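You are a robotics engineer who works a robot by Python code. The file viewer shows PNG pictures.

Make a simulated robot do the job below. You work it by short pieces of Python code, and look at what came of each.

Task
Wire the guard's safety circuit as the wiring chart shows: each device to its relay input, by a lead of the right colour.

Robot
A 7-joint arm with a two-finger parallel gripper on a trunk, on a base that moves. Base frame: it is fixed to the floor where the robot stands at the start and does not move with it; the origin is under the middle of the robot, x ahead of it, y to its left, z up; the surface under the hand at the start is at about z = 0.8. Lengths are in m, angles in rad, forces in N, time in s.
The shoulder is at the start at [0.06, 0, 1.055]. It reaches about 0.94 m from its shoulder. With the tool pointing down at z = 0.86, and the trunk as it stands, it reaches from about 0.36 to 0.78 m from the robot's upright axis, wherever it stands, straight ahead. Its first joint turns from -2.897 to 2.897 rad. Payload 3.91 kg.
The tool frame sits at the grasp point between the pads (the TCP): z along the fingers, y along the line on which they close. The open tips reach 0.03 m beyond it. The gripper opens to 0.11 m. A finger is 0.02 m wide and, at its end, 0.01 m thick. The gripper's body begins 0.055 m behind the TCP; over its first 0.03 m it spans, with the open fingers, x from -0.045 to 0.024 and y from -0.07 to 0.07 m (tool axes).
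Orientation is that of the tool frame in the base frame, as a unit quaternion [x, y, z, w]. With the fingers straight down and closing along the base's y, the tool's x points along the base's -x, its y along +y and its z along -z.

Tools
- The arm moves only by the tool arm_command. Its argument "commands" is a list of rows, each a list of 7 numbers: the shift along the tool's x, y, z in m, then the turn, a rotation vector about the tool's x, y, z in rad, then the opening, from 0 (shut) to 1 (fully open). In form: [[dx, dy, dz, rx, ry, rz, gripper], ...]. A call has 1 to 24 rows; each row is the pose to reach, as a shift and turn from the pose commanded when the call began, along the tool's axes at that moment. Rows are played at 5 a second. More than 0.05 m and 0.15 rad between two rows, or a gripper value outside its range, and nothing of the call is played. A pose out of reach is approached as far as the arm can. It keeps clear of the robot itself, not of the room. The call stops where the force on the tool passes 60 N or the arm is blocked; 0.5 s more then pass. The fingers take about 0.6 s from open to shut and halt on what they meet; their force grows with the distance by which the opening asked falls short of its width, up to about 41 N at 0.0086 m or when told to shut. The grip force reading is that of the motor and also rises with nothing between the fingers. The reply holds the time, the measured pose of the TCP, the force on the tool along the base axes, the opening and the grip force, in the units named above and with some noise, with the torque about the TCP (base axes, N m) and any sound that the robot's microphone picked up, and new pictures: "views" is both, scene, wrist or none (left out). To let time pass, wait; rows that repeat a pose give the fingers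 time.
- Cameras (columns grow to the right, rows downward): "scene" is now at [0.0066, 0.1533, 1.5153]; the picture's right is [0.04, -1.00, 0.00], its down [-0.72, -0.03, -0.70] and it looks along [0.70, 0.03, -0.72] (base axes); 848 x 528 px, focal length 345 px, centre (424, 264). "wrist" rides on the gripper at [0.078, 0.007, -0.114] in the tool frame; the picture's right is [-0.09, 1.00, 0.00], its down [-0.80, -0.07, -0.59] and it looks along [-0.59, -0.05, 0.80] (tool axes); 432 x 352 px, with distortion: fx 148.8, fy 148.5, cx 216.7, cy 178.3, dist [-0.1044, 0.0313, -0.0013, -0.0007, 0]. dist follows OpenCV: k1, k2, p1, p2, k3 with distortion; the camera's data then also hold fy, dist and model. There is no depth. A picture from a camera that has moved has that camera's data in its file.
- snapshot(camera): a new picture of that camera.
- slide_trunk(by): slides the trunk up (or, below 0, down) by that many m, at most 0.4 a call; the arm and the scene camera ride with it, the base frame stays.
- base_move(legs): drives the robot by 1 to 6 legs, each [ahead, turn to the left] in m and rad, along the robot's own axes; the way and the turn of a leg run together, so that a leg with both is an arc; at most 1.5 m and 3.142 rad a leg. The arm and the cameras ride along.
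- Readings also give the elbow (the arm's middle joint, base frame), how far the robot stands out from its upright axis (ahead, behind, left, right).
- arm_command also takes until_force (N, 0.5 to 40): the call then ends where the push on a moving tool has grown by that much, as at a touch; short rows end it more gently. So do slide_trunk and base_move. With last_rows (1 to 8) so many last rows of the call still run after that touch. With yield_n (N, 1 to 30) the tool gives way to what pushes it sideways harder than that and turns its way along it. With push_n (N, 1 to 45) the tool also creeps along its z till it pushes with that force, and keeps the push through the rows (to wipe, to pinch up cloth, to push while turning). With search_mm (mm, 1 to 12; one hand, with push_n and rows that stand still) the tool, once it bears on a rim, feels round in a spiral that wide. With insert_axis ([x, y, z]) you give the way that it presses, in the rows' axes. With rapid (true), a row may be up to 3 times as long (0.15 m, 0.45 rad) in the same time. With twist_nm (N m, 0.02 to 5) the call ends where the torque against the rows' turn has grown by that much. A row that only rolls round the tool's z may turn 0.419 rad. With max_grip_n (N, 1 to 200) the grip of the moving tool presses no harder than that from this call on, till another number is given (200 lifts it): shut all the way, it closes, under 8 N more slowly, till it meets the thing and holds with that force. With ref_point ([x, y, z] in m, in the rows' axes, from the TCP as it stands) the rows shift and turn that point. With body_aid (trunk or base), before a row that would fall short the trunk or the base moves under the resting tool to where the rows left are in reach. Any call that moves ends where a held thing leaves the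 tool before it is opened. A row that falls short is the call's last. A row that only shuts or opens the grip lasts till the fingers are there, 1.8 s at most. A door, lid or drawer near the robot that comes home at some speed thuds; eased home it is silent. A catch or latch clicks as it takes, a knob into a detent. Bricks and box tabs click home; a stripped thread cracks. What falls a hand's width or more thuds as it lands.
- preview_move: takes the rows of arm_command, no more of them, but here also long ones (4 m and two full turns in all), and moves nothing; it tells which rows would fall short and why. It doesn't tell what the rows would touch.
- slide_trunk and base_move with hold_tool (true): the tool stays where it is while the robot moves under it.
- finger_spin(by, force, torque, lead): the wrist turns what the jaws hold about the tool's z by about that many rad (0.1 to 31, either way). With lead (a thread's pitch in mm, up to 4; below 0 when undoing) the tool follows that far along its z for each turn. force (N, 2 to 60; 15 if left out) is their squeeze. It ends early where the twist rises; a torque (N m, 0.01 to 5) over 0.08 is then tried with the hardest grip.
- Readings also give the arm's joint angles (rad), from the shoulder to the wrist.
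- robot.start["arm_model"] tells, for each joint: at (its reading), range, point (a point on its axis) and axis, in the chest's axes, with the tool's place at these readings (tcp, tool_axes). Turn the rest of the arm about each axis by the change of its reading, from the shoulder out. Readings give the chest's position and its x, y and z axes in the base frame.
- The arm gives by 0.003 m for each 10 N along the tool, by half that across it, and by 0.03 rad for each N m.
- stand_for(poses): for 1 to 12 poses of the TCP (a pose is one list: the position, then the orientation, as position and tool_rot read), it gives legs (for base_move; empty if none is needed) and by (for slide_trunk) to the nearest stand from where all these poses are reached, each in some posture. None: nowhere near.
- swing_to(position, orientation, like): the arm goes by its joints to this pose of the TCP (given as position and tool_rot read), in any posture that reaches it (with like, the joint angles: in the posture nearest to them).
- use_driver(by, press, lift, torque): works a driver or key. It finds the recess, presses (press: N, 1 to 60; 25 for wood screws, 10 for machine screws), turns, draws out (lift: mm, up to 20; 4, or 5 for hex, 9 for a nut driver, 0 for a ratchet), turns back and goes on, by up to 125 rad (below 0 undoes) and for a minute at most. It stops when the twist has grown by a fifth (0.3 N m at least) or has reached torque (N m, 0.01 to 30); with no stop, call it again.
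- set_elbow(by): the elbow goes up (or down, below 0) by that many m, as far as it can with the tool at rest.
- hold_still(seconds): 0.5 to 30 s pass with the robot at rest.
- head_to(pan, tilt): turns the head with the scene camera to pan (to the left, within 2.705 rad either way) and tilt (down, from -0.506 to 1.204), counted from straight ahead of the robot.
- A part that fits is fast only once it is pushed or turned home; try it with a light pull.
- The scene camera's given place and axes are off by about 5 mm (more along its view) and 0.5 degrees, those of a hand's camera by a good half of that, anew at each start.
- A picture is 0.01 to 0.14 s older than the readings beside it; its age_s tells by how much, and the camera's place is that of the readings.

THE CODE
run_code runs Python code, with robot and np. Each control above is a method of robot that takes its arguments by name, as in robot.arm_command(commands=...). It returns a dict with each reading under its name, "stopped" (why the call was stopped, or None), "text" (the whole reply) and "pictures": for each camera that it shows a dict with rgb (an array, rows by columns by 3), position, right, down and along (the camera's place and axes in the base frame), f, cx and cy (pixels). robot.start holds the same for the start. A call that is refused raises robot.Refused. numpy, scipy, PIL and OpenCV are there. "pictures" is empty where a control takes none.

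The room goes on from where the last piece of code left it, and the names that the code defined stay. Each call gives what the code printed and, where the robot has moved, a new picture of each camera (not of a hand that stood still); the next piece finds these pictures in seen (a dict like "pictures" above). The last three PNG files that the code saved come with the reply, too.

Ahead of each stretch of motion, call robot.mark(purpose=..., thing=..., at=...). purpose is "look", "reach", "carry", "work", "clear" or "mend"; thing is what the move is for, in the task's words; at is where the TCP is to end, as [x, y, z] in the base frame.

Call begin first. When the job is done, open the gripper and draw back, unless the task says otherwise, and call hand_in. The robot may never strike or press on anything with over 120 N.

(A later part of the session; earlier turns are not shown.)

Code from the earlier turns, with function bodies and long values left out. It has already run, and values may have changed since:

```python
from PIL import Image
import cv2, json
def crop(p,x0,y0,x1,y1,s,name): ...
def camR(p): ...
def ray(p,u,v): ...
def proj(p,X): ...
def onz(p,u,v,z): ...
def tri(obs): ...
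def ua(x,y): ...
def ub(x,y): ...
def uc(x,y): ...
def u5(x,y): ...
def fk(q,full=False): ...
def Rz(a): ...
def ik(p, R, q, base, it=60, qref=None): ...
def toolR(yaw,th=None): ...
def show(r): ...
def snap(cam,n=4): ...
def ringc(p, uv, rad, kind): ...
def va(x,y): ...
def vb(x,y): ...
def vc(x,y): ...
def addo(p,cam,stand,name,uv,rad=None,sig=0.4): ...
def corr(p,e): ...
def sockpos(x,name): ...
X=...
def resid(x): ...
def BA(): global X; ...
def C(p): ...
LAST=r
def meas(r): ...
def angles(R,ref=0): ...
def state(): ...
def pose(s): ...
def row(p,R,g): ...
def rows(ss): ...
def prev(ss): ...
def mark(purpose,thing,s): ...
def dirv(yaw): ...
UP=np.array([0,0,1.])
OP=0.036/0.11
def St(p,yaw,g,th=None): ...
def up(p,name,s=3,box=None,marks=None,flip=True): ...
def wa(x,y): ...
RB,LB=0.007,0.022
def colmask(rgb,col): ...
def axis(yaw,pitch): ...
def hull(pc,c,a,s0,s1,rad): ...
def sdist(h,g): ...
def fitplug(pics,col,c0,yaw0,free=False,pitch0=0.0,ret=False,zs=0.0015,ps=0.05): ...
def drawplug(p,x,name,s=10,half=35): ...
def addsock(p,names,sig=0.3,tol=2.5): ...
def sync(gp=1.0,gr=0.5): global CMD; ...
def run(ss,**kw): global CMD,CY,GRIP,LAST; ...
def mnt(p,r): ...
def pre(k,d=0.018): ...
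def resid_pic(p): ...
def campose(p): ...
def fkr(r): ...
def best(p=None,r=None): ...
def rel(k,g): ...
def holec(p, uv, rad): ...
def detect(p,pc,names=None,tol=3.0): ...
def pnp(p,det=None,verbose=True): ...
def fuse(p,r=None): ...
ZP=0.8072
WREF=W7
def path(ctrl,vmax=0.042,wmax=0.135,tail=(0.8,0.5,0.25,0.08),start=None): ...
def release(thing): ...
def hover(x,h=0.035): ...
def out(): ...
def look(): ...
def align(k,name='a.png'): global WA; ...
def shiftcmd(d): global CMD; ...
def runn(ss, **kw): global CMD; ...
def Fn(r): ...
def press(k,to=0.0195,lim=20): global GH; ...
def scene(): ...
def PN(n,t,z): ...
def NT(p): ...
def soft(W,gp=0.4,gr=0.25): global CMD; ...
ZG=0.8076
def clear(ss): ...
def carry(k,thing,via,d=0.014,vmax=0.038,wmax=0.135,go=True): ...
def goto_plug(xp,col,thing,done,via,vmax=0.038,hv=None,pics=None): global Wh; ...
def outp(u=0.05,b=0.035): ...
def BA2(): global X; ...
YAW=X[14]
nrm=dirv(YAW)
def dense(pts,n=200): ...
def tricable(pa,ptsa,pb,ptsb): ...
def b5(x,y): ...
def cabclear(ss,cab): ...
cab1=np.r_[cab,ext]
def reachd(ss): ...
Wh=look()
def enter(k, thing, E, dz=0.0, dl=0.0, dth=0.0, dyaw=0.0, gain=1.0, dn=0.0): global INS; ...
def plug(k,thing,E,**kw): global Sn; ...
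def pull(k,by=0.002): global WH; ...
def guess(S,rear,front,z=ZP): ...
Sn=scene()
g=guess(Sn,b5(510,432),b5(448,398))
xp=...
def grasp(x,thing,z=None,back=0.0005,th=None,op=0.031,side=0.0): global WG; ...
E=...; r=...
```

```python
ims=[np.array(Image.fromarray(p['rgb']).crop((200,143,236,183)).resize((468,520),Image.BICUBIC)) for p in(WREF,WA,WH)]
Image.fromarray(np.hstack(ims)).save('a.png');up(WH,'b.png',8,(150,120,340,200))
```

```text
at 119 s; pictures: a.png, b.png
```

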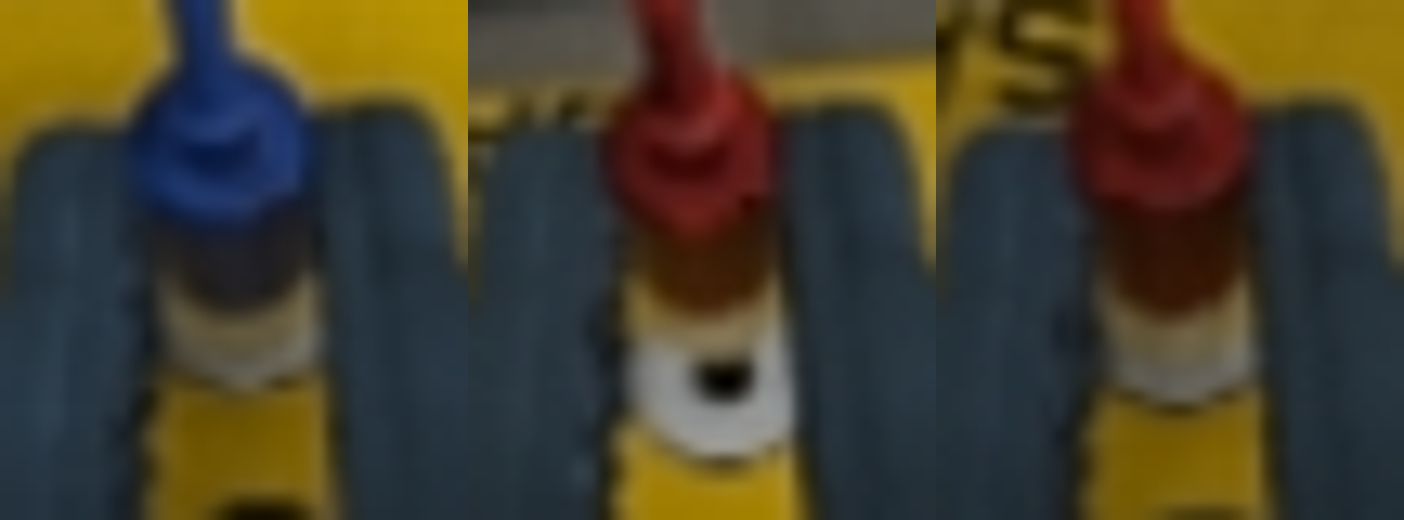

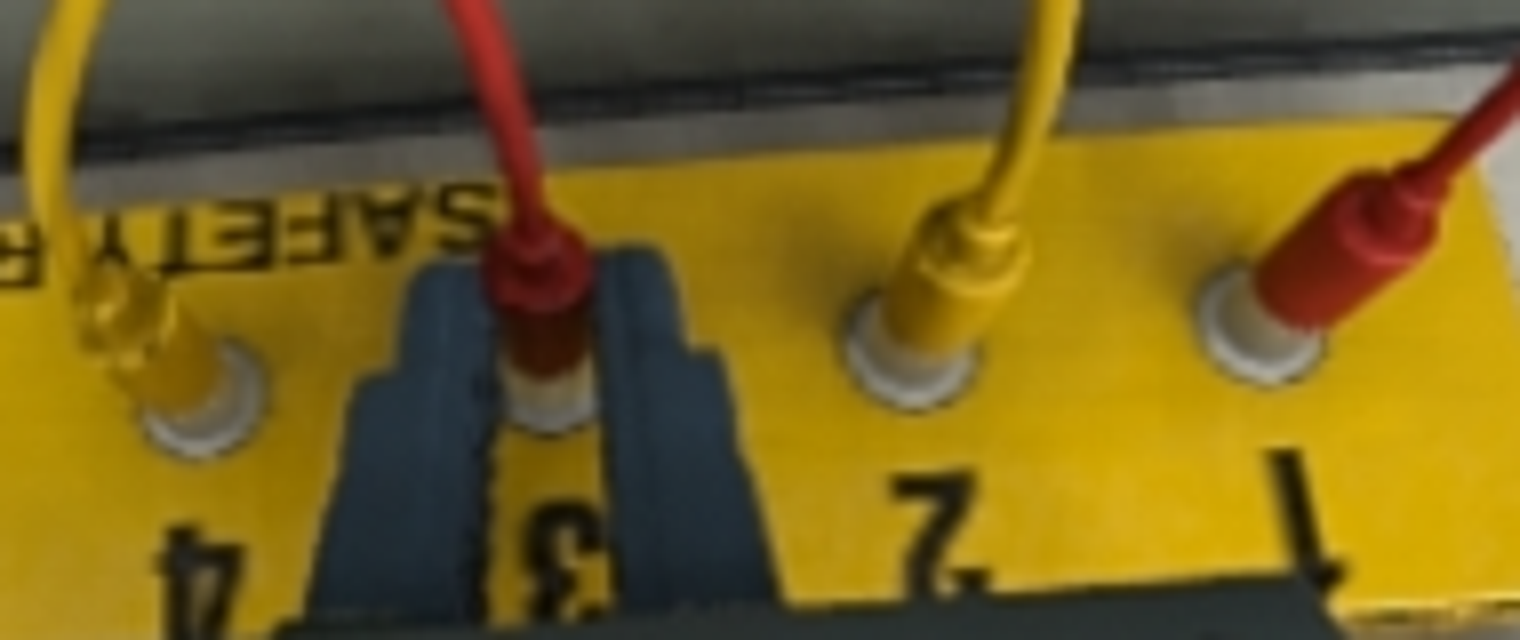

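```python
release('red lead in relay input 3');Wr=look()
q=pnp(Wr)
def drawseat(p,ks,name,box,s=10):
    q=pnp(p,verbose=False) if p['f']<300 else C(p);x0,y0,x1,y1=box
    im=np.array(Image.fromarray(p['rgb']).crop(box).resize(((x1-x0)*s,(y1-y0)*s),Image.BICUBIC))
    for k in ks:
        c=sockpos(X,k)-0.0225*nrm
        for s0,s1,rad in[(-LB/2,LB/2,RB),(-LB/2-.008,-LB/2,.0041)]:
            h=(hull(q,c,nrm,s0,s1,rad)-[x0,y0]+.5)*s;cv2.polylines(im,[h.astype(np.int32)],True,(0,255,255),1)
    Image.fromarray(im).save(name)
drawseat(Wr,['r1','r2','r3','r4'],'a.png',(150,125,340,190),9)
```

```text
t 120.3 grip pt [0.6884 0.3589 0.8752] err mm [0.5 0.8 0.5] rot err [-0.002  0.002 -0.002] F [-0.3, 0.2, 0.5] open 0.0363 0.1 q [-0.494, 0.696, -0.295, 1.845, 1.279, -0.03, -0.934]
  >> ['mean force: [0.23, 0.18, -0.03]']
pnp ['d2', 'd6', 'r5', 'r6', 'r7'] [ 0.1 -0.7 -0.3  1.   0.4  0.8] rms 0.15
at 120 s; pictures: scene, wrist, a.png
```

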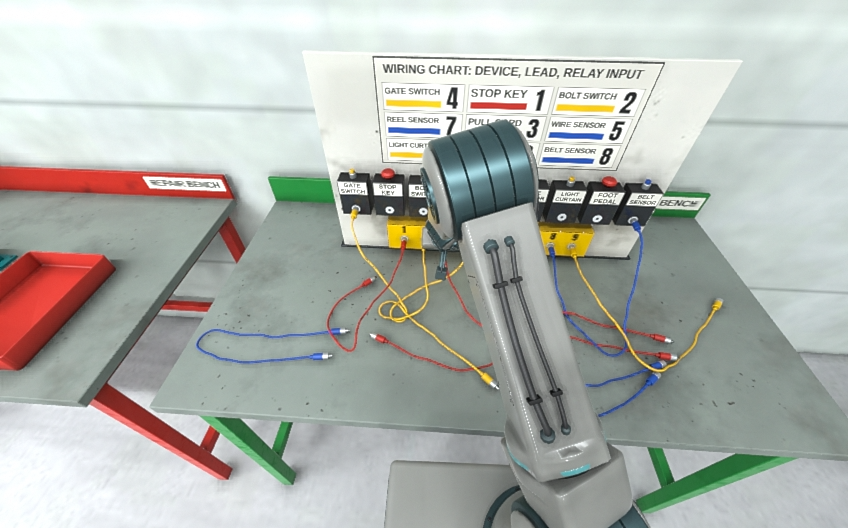

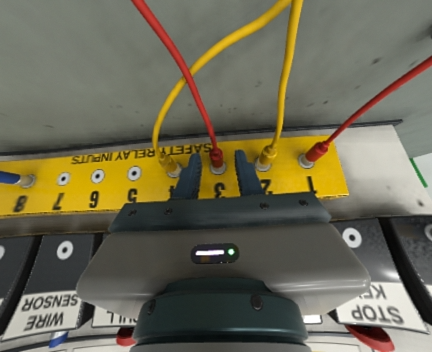

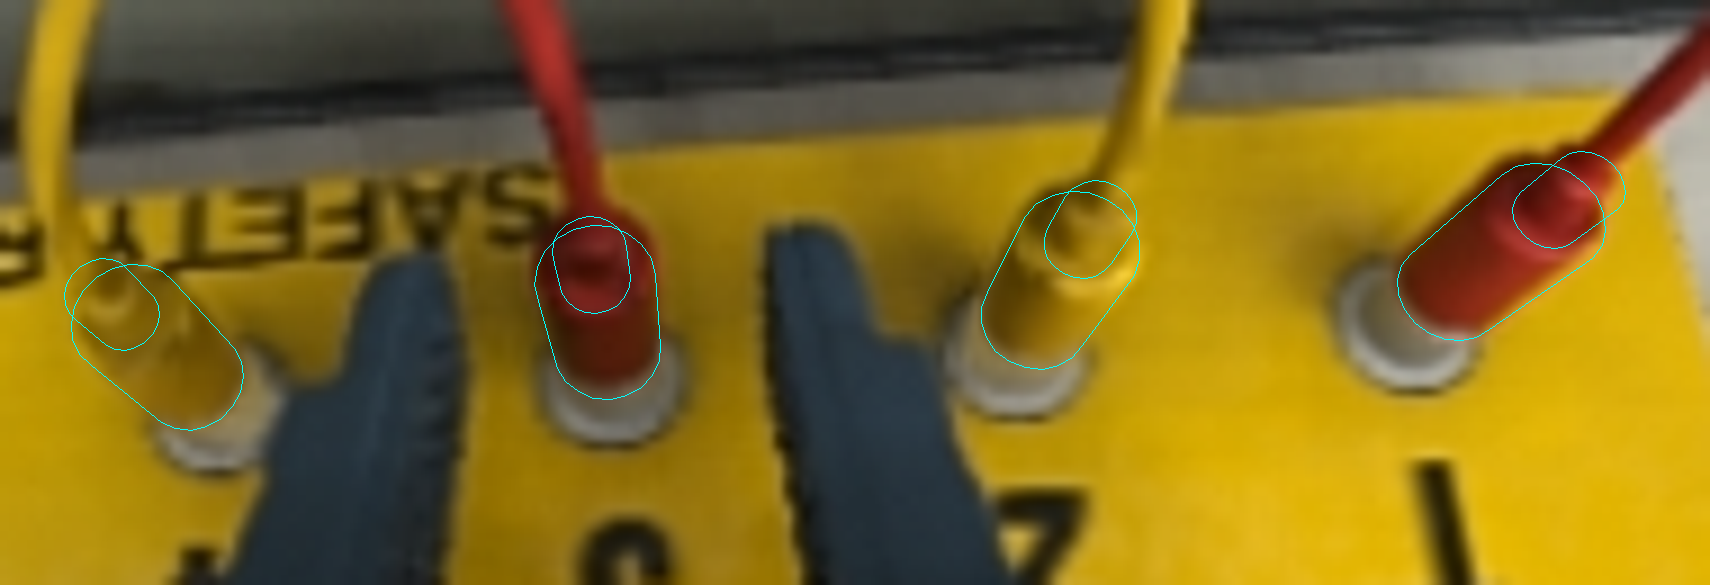

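```python
g=guess(Sn,b5(965,678),b5(1045,745));xp=fitplug([Sn],'Y',g[:3],g[3]);print(NT(xp))
xp=goto_plug(xp,'Y','third yellow lead, second plug','red lead in relay input 3',[outp(0.06,0.04),St(PN(-0.2,0.08,0.98),-0.7,OP)],vmax=0.042)
print(LAST['elbow'])
```

```text
plug [0.3889 0.1957 0.8072] yaw -2.144 pitch -0.000 rms 0.40
[-0.354  0.014]
clearance face 0.073 plugs 0.059 (r3) bench 0.081
clearance face 0.199 plugs 0.139 (r3) bench 0.047
22 rows: every row is in reach
t 125.1 grip pt [0.396  0.2083 0.8434] err mm [-0.3  0.8  1.2] rot err [ 0.005  0.002 -0.003] F [0.9, -0.6, 0.7] open 0.0363 0.0 q [-1.333, 1.543, -1.484, 2.108, 0.932, 1.524, 1.648]
[-0.0005  0.0007  0.0001]
plug [0.3879 0.1949 0.8076] yaw -2.121 pitch 0.000 rms 0.40
[0.152, 0.4698, 1.0563]
at 125 s; pictures: scene, wrist, a.png
```

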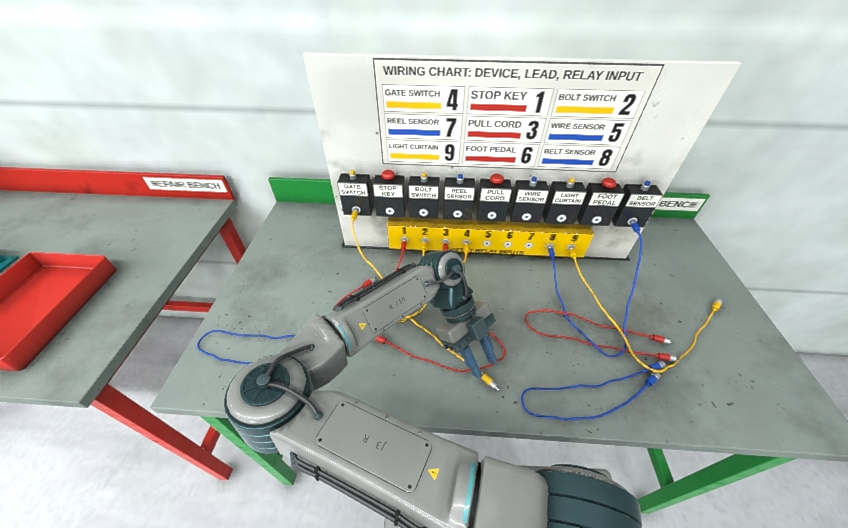

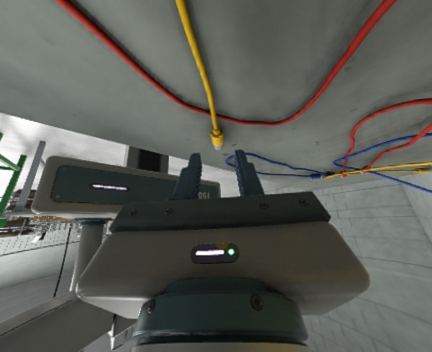

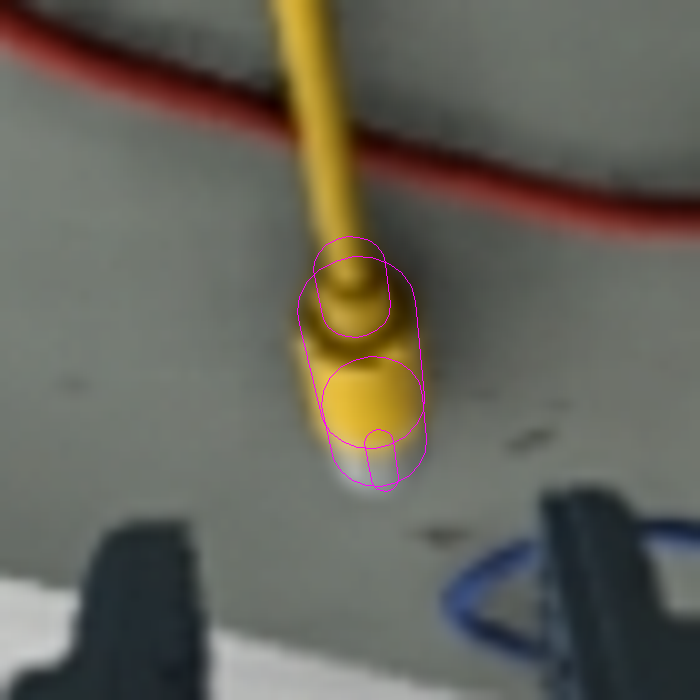

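```python
x1=fitplug([Wh],'Y',xp[:3],xp[3]);xp[:2]=0.7*x1[:2]+0.3*xp[:2]
soft(Wh);r=grasp(xp,'third yellow lead, second plug',back=0.001);soft(WG,0.6)
if 0.012<r['opening']<0.015 and r['contact_force'][2]<4 and WG['g'][2]<0.8092:
    s=state();r=carry('d3','yellow lead to the bolt switch',[St(s[:3]+0.08*UP,s[3],0),St(PN(-0.29,0.04,0.98),-1.1,0),St(PN(-0.17,0.15,0.98),YAW,0)],vmax=0.042)
    if r: E=align('d3');print(r['elbow'])
```

```text
plug [0.3874 0.1943 0.8077] yaw -2.129 pitch 0.000 rms 0.32
t 126.8 grip pt [0.3892 0.1971 0.8088] err mm [1.2 1.7 1.2] rot err [-0.    -0.    -0.001] F [0.6, 0.3, -0.2] open 0.0136 41.0 q [-1.342, 1.576, -1.422, 2.143, 0.986, 1.461, 1.628]
grasp at [0.389  0.1965 0.8083] vs [0.3881 0.1954 0.8076] elbow [0.1495, 0.4722, 1.0406]
clearance face 0.036 plugs 0.086 (r1) bench 0.106
24 rows: every row is in reach
t 132.0 grip pt [0.654  0.4135 0.9712] err mm [-0.9  0.9  1.5] rot err [-0.001  0.002  0.   ] F [-0.6, 0.1, -0.3] open 0.0137 41.3 q [-1.096, 0.738, -0.991, 1.801, 0.991, 0.374, -0.377]
pnp ['d2', 'd4', 'd5', 'd6', 'r5', 'r6', 'r7'] [-0.8 -0.5 -1.   0.5 -0.9  0.8] rms 0.13
tip by picture (n,lat,z) mm [-15.7  -0.1   1.2] axis err -0.002 -0.004 | grip by readings [-48.9   0.9   1.1] cmd [-49.   0.   0.]
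[0.2087, 0.3484, 1.3184]
at 132 s; pictures: scene, wrist, a.png
```

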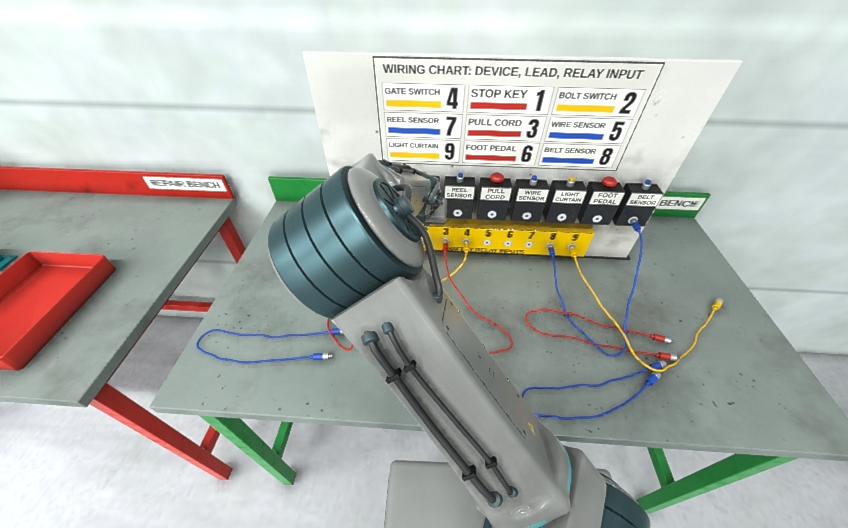

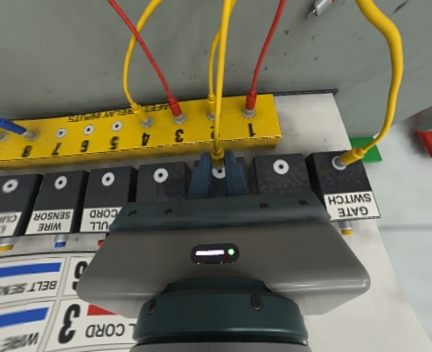

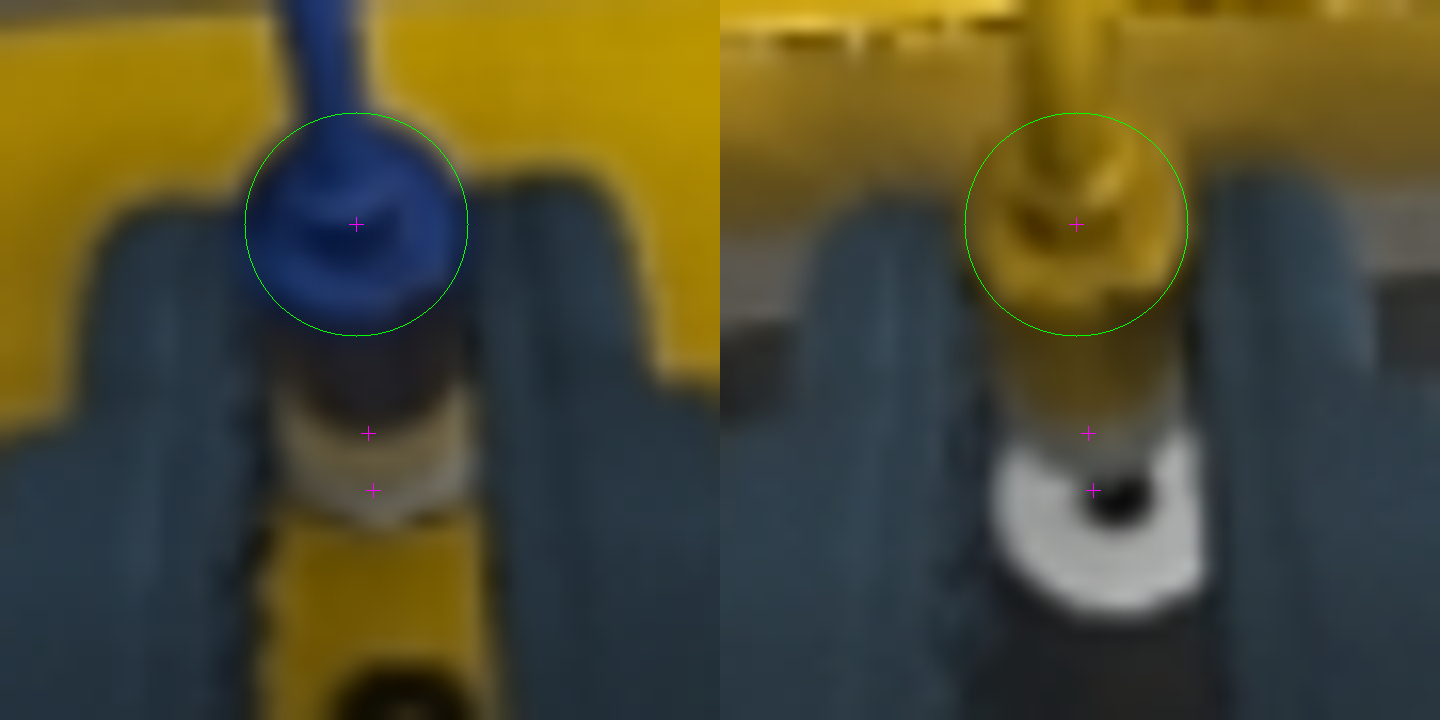

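```python
plug('d3','yellow lead into the bolt switch',E,dz=-0.0008,dn=0.0004)
drawseat(WH,['r1','r2','r3','r4'],'a.png',(120,70,280,135),10)
```

```text
t 133.5 grip pt [0.673  0.417  0.9697] err mm [-2.7  0.1 -0.8] rot err [-0.003  0.004 -0.   ] F [-5.8, -3.1, 1.7] open 0.0136 41.2 q [-1.049, 0.775, -0.977, 1.733, 0.986, 0.403, -0.363]
depth mm 3.4 Fn -6.3 [-30.1   0.4   0.1]
t 134.6 grip pt [0.6804 0.4186 0.9712] err mm [-8.3 -1.   0.9] rot err [-0.006  0.016 -0.001] F [-17.6, -6.2, 3.6] open 0.0136 41.3 q [-1.031, 0.798, -0.984, 1.691, 0.97, 0.445, -0.339]
  >> ['heard: snap']
home? [-22.8   0.6   1.2] Fn -18.5 True
t 135.5 grip pt [0.6788 0.4181 0.9701] err mm [ 0.1  0.5 -0.5] rot err [ 0.    -0.009  0.   ] F [6.2, 0.0, 2.1] open 0.0136 41.0 q [-1.045, 0.784, -0.979, 1.721, 0.993, 0.4, -0.363]
pull [-24.1   0.1  -0.5] Fn 6.1 socket in camera - ref mm [-0.1  0.3  1.7]
at 136 s; pictures: scene, wrist, a.png
```

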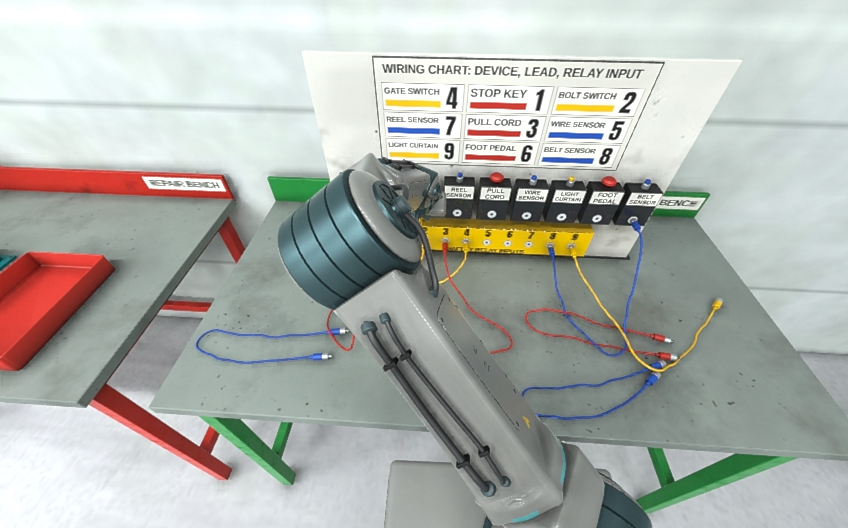

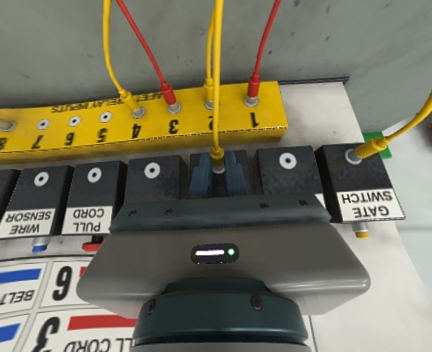

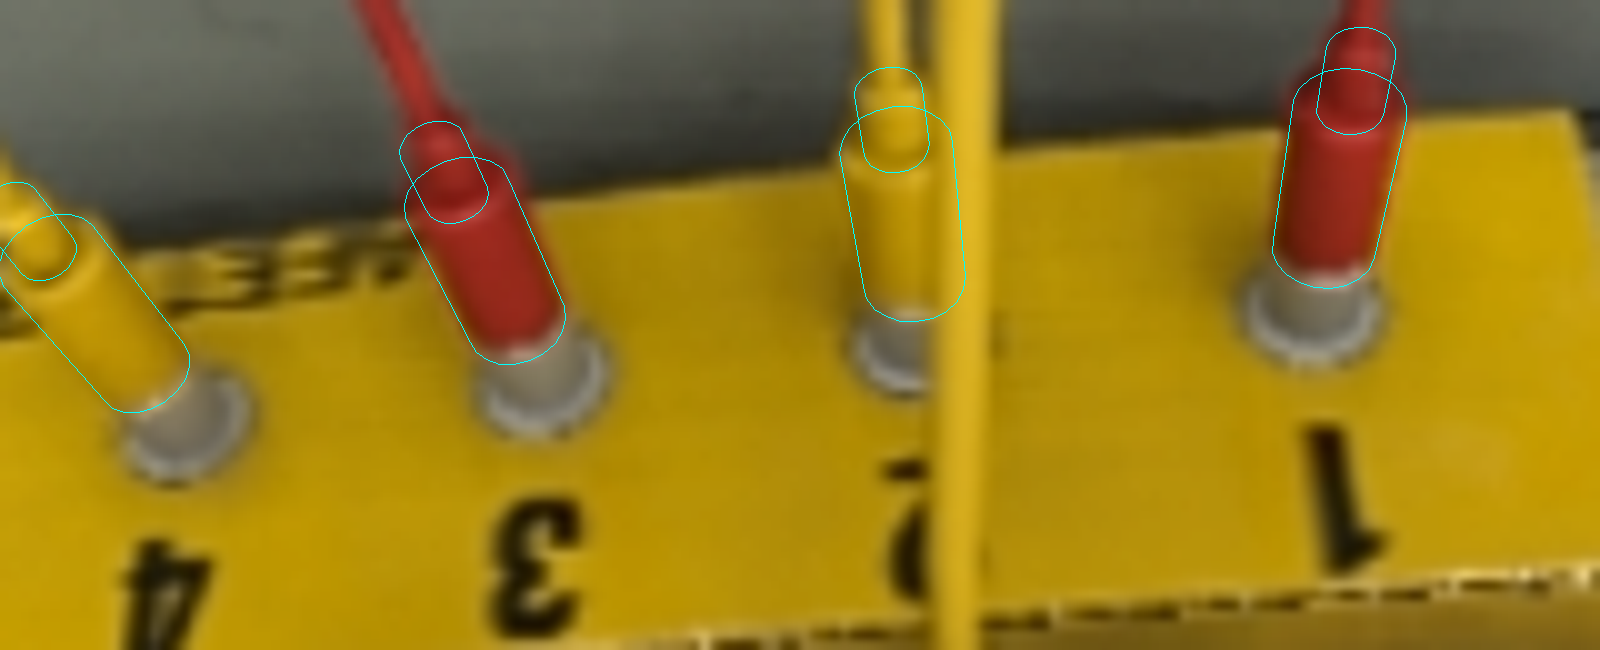

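```python
g=guess(Sn,b5(368,222),b5(430,185));print(g,NT(g));xp=g
hv=St(np.r_[xp[:2],ZP]+0.025*UP-0.025*dirv(xp[3]),xp[3],OP);s0=state();s0[5]=OP
ss=path([outp(0.04,0.05),St(PN(-0.18,0.3,1.03),YAW,OP),St(PN(-0.19,0.39,0.95),-0.4,OP),St(PN(-0.16,0.37,0.86),xp[3],OP),hv],start=s0,vmax=0.04)
reachd(ss);clear(ss[2:]);cabclear(ss,cab1);cabclear([St(np.r_[xp[:2],ZG],xp[3],OP)],cab1);t=prev(ss)
if 'every row' in t:
    release('yellow lead in the bolt switch');mark('reach','red lead, second plug',hv);r=run(ss);print(r['elbow'])
    Wh=look();Sn=scene();print(Wh['g']-hv[:3]);xp=fitplug([Wh],'R',xp[:3],xp[3]);drawplug(Wh,xp,'a.png')
```

```text
[ 0.5721  0.5412  0.8072 -0.5841] [-0.104  0.314]
wrist dist 0.494..0.629
clearance face 0.078 plugs 0.051 (d3) bench 0.071
cable 0.036
cable 0.017
15 rows: every row is in reach
t 137.7 grip pt [0.6796 0.4169 0.9693] err mm [ 1.1 -0.8 -1.2] rot err [ 0.004 -0.     0.004] F [-0.2, -1.3, -0.5] open 0.0364 0.1 q [-1.028, 0.777, -0.967, 1.717, 0.995, 0.407, -0.377]
  >> ['mean force: [0.15, -0.3, 0.16]']
t 141.2 grip pt [0.5506 0.5558 0.8292] err mm [-0.7  0.9 -3. ] rot err [-0.003  0.001  0.006] F [-0.7, -0.4, 0.0] open 0.0364 0.1 q [-1.405, 1.506, -1.382, 1.286, 0.845, 1.068, 1.15]
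[0.127, 0.4684, 1.0653]
[-0.0003  0.0006 -0.0034]
plug [0.5738 0.5416 0.8072] yaw -0.589 pitch 0.000 rms 0.36
at 141 s; pictures: scene, wrist, a.png
```

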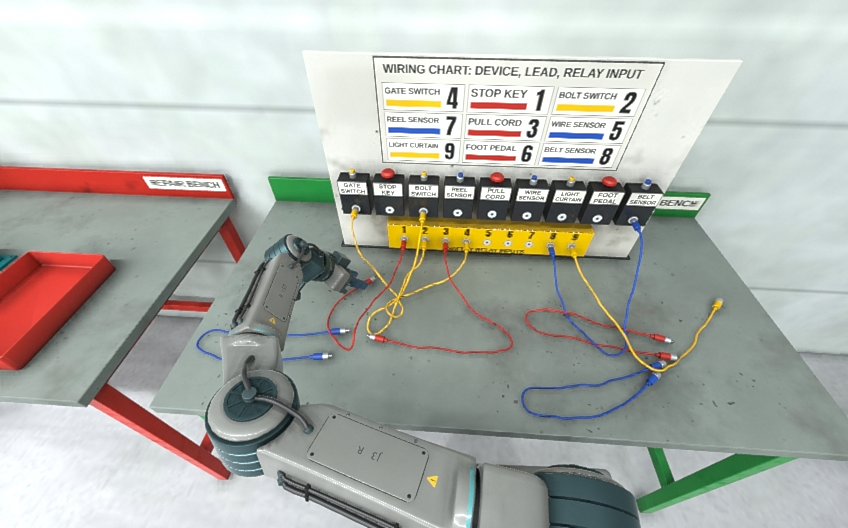

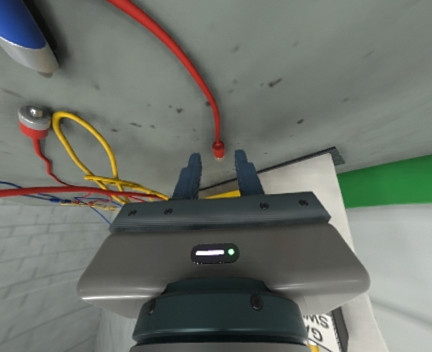

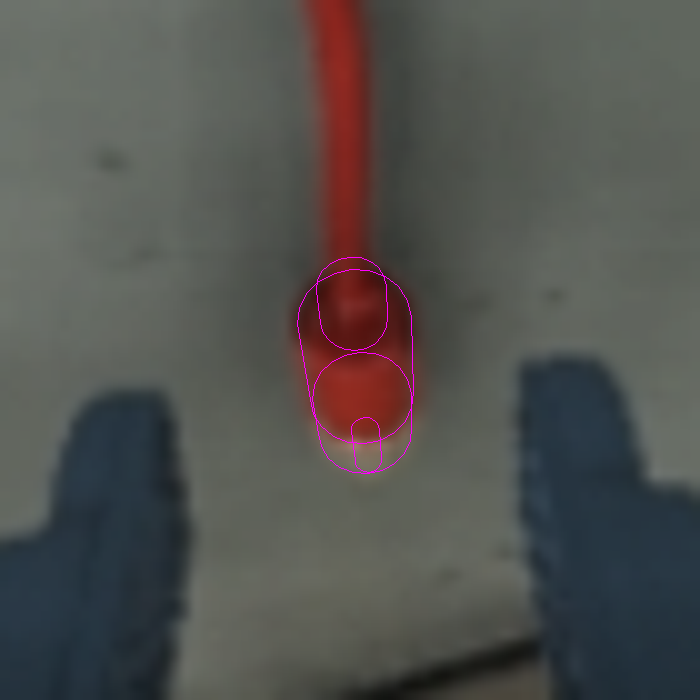

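```python
soft(Wh,0.6);r=grasp(xp,'red lead, second plug',back=0.001);soft(WG,0.6)
if 0.012<r['opening']<0.015 and r['contact_force'][2]<5 and WG['g'][2]<0.8095:
    s=state();via=[St(s[:3]+0.02*UP-0.035*dirv(s[3]),s[3],0),St(PN(-0.19,0.385,0.9),-0.35,0),St(PN(-0.19,0.33,0.995),0.05,0),St(PN(-0.14,0.26,0.985),YAW,0)]
    cabclear(path(via),cab1)
    r=carry('d2','red lead to the stop key',via,vmax=0.038)
    if r: E=align('d2');print(r['elbow'])
```

```text
t 142.8 grip pt [0.5738 0.5421 0.8085] err mm [ 0.9 -0.2  0.9] rot err [ 0.005  0.004 -0.   ] F [-0.1, -0.1, 0.7] open 0.0135 41.2 q [-1.358, 1.545, -1.372, 1.276, 0.892, 1.031, 1.131]
grasp at [0.5733 0.5417 0.8082] vs [0.573  0.5422 0.8076] elbow [0.143, 0.4713, 1.0554]
cable 0.028
clearance face 0.036 plugs 0.049 (d1) bench 0.078
15 rows: every row is in reach
t 146.3 grip pt [0.6361 0.4954 0.9706] err mm [-1.3 -1.3  0.9] rot err [-0.001 -0.     0.   ] F [0.0, -1.1, 0.1] open 0.0135 40.7 q [-1.232, 0.883, -1.087, 1.655, 0.927, 0.485, -0.117]
pnp ['d4', 'd5', 'r5', 'r6', 'r7'] [-0.2 -0.9 -0.6  0.9 -0.4  0.8] rms 0.16
tip by picture (n,lat,z) mm [-17.6  -1.3  -0.6] axis err 0.0 -0.001 | grip by readings [-51.   -1.1  -0.3] cmd [-49.  -0.   0.]
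[0.18, 0.3932, 1.2728]
at 146 s; pictures: scene, wrist, a.png
```

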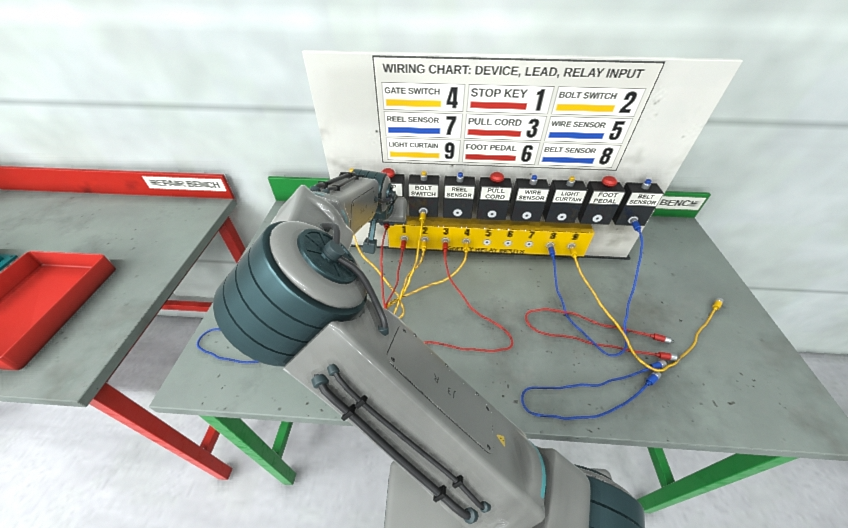

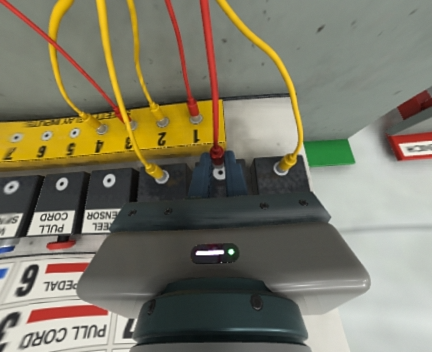

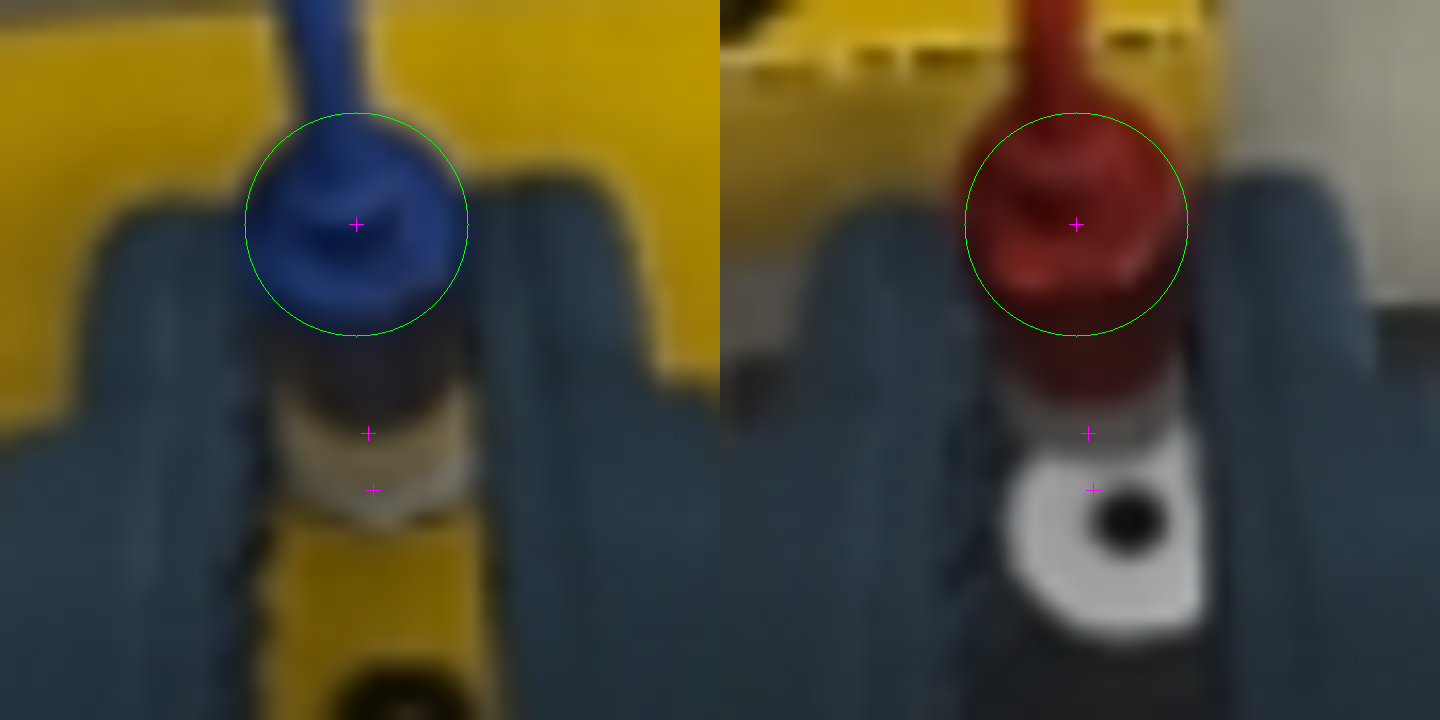

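```python
Sprev=Sn
plug('d2','red lead into the stop key',E,dz=-0.0011,dn=-0.002)
crop(Sprev,170,290,400,400,6,'b.png')
```

```text
t 148.0 grip pt [0.6588 0.5012 0.972 ] err mm [-1.6 -0.3  1.2] rot err [-0.005  0.005  0.003] F [-4.9, -3.9, 1.3] open 0.0134 41.1 q [-1.176, 0.937, -1.098, 1.557, 0.948, 0.55, -0.113]
depth mm 3.7 Fn -5.6 [-27.6   0.5   1.6]
t 149.2 grip pt [0.6651 0.503  0.9721] err mm [-8.1 -1.1  1.5] rot err [-0.01   0.02   0.002] F [-21.8, -10.1, -0.5] open 0.0134 40.8 q [-1.148, 0.953, -1.094, 1.513, 0.935, 0.586, -0.096]
  >> ['heard: snap']
home? [-20.9   0.6   2. ] Fn -23.4 True
t 150.0 grip pt [0.666  0.5029 0.9711] err mm [3.2 0.8 0.3] rot err [-0.002  0.004  0.002] F [2.1, -1.1, -1.7] open 0.0134 41.0 q [-1.166, 0.941, -1.093, 1.543, 0.941, 0.548, -0.106]
pull [-20.3   0.    1.3] Fn 1.8 socket in camera - ref mm [ 0.2 -1.8 -1.3]
at 150 s; pictures: scene, wrist, b.png
```

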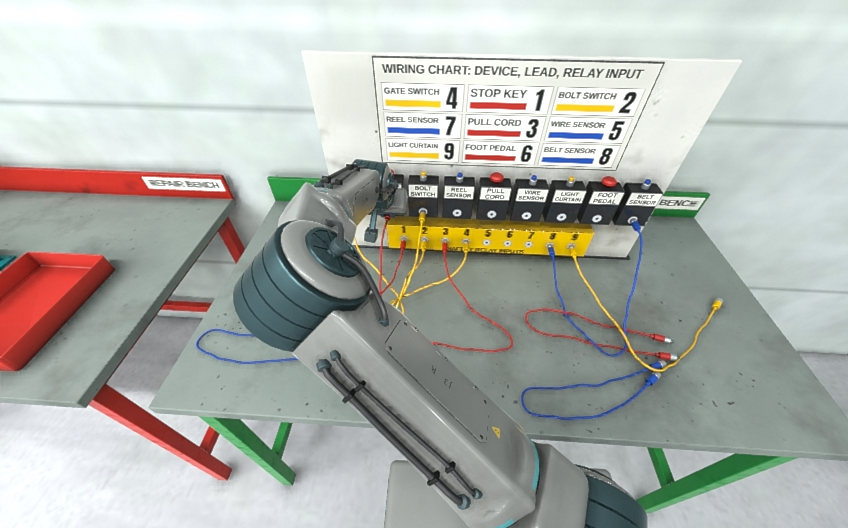

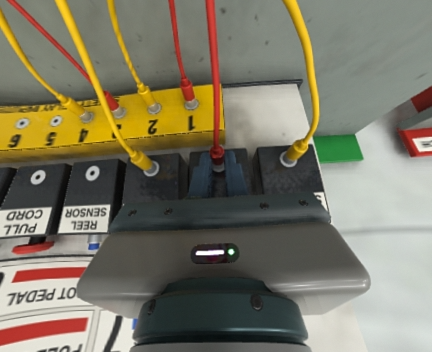

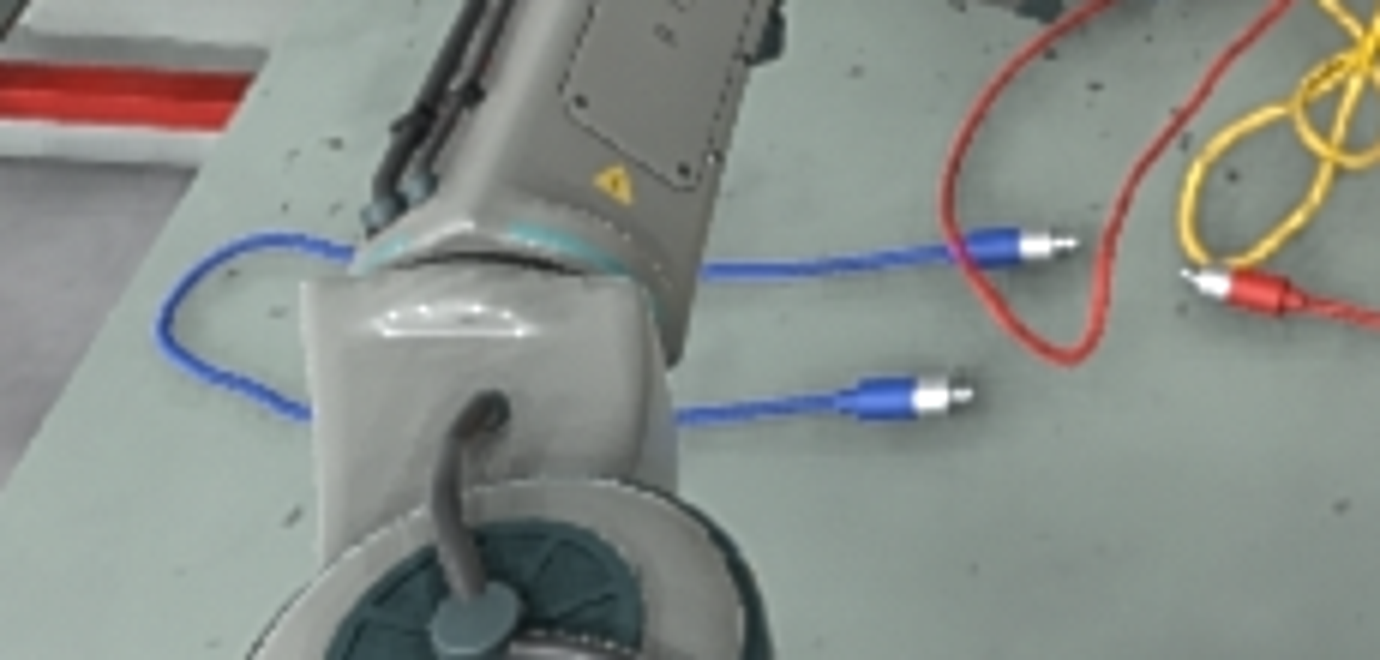

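```python
s=state();s[:3]-=0.0012*nrm;r=runn([s]);w=look();print(Fn(r),rel('d2',w['g']))
_pull=pull
def pull(k):
    r=_pull(k)
    if Fn(r)<2.5:
        s=state();s[:3]-=0.0012*nrm;r=runn([s]);print('more pull',Fn(r),rel(k,best()[0]))
    return r
Sn,_=snap('scene',4);crop(Sn,510,285,735,425,7,'b.png')
```

```text
t 150.3 grip pt [0.666  0.5028 0.971 ] err mm [4.2 1.1 0.2] rot err [-0.003  0.002 -0.   ] F [5.1, -0.4, -2.1] open 0.0134 40.5 q [-1.168, 0.941, -1.093, 1.545, 0.941, 0.545, -0.105]
4.9 [-20.5   0.5   1.1]
at 150 s; pictures: scene, wrist, b.png
```

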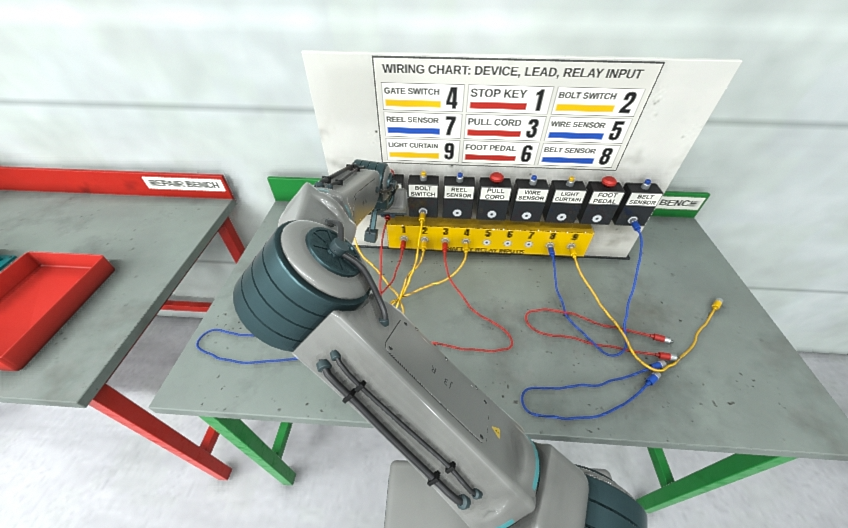

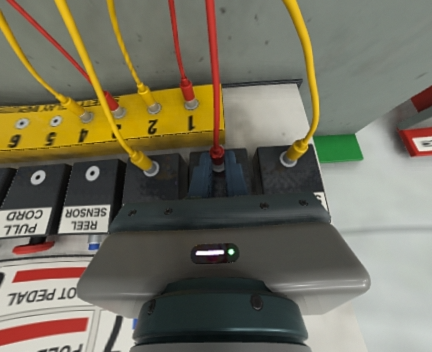

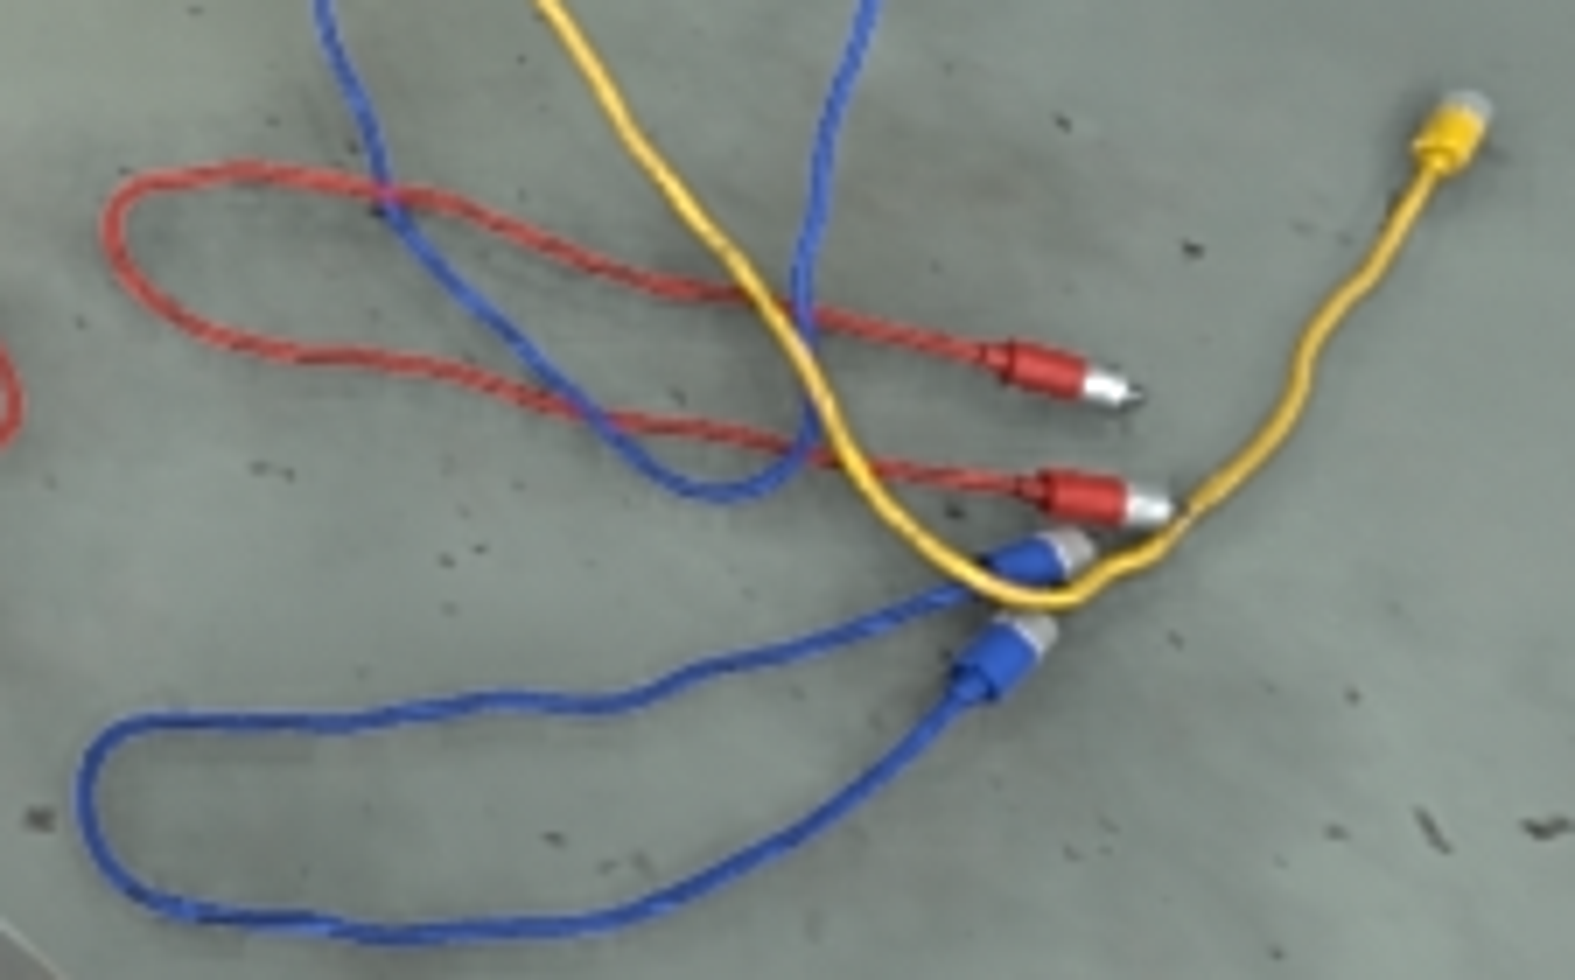

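```python
def b7(x,y): return (510+x/7-.5,285+y/7-.5)
g=guess(Sn,b7(978,685),b7(1045,620));xp=fitplug([Sn],'B',g[:3],g[3]);print(g,NT(xp));drawplug(Sn,xp,'a.png',14,25)
hv=St(np.r_[xp[:2],ZP]+0.028*UP-0.024*dirv(xp[3]),xp[3],OP);s0=state();s0[5]=OP
ss=path([outp(0.04,0.05),St(PN(-0.2,0.1,1.03),0.0,OP),St(PN(-0.28,-0.2,0.96),-0.5,OP),St(hv[:3]+0.03*UP-0.015*dirv(xp[3]),xp[3],OP),hv],start=s0,vmax=0.046)
reachd(ss);clear(ss[2:]);t=prev(ss)
```

```text
plug [ 0.478  -0.1429  0.8072] yaw -0.686 pitch 0.000 rms 0.43
[ 0.4781 -0.1446  0.8072 -0.694 ] [-0.335 -0.336]
wrist dist 0.257..0.559
clearance face 0.094 plugs 0.058 (d3) bench 0.074
19 rows: would fall short: row 12, 13, 14, 15, 16, 17, 18, 19 (row 12: joint 4 at its end (1 is at the shoulder); short by 0.031 m and 0.052 rad; the last pose is in reach with the trunk moved by 0.05 m; with body_aid the robot looks for a place from which the rows are in reach)
at 150 s; pictures: scene, wrist, a.png
```

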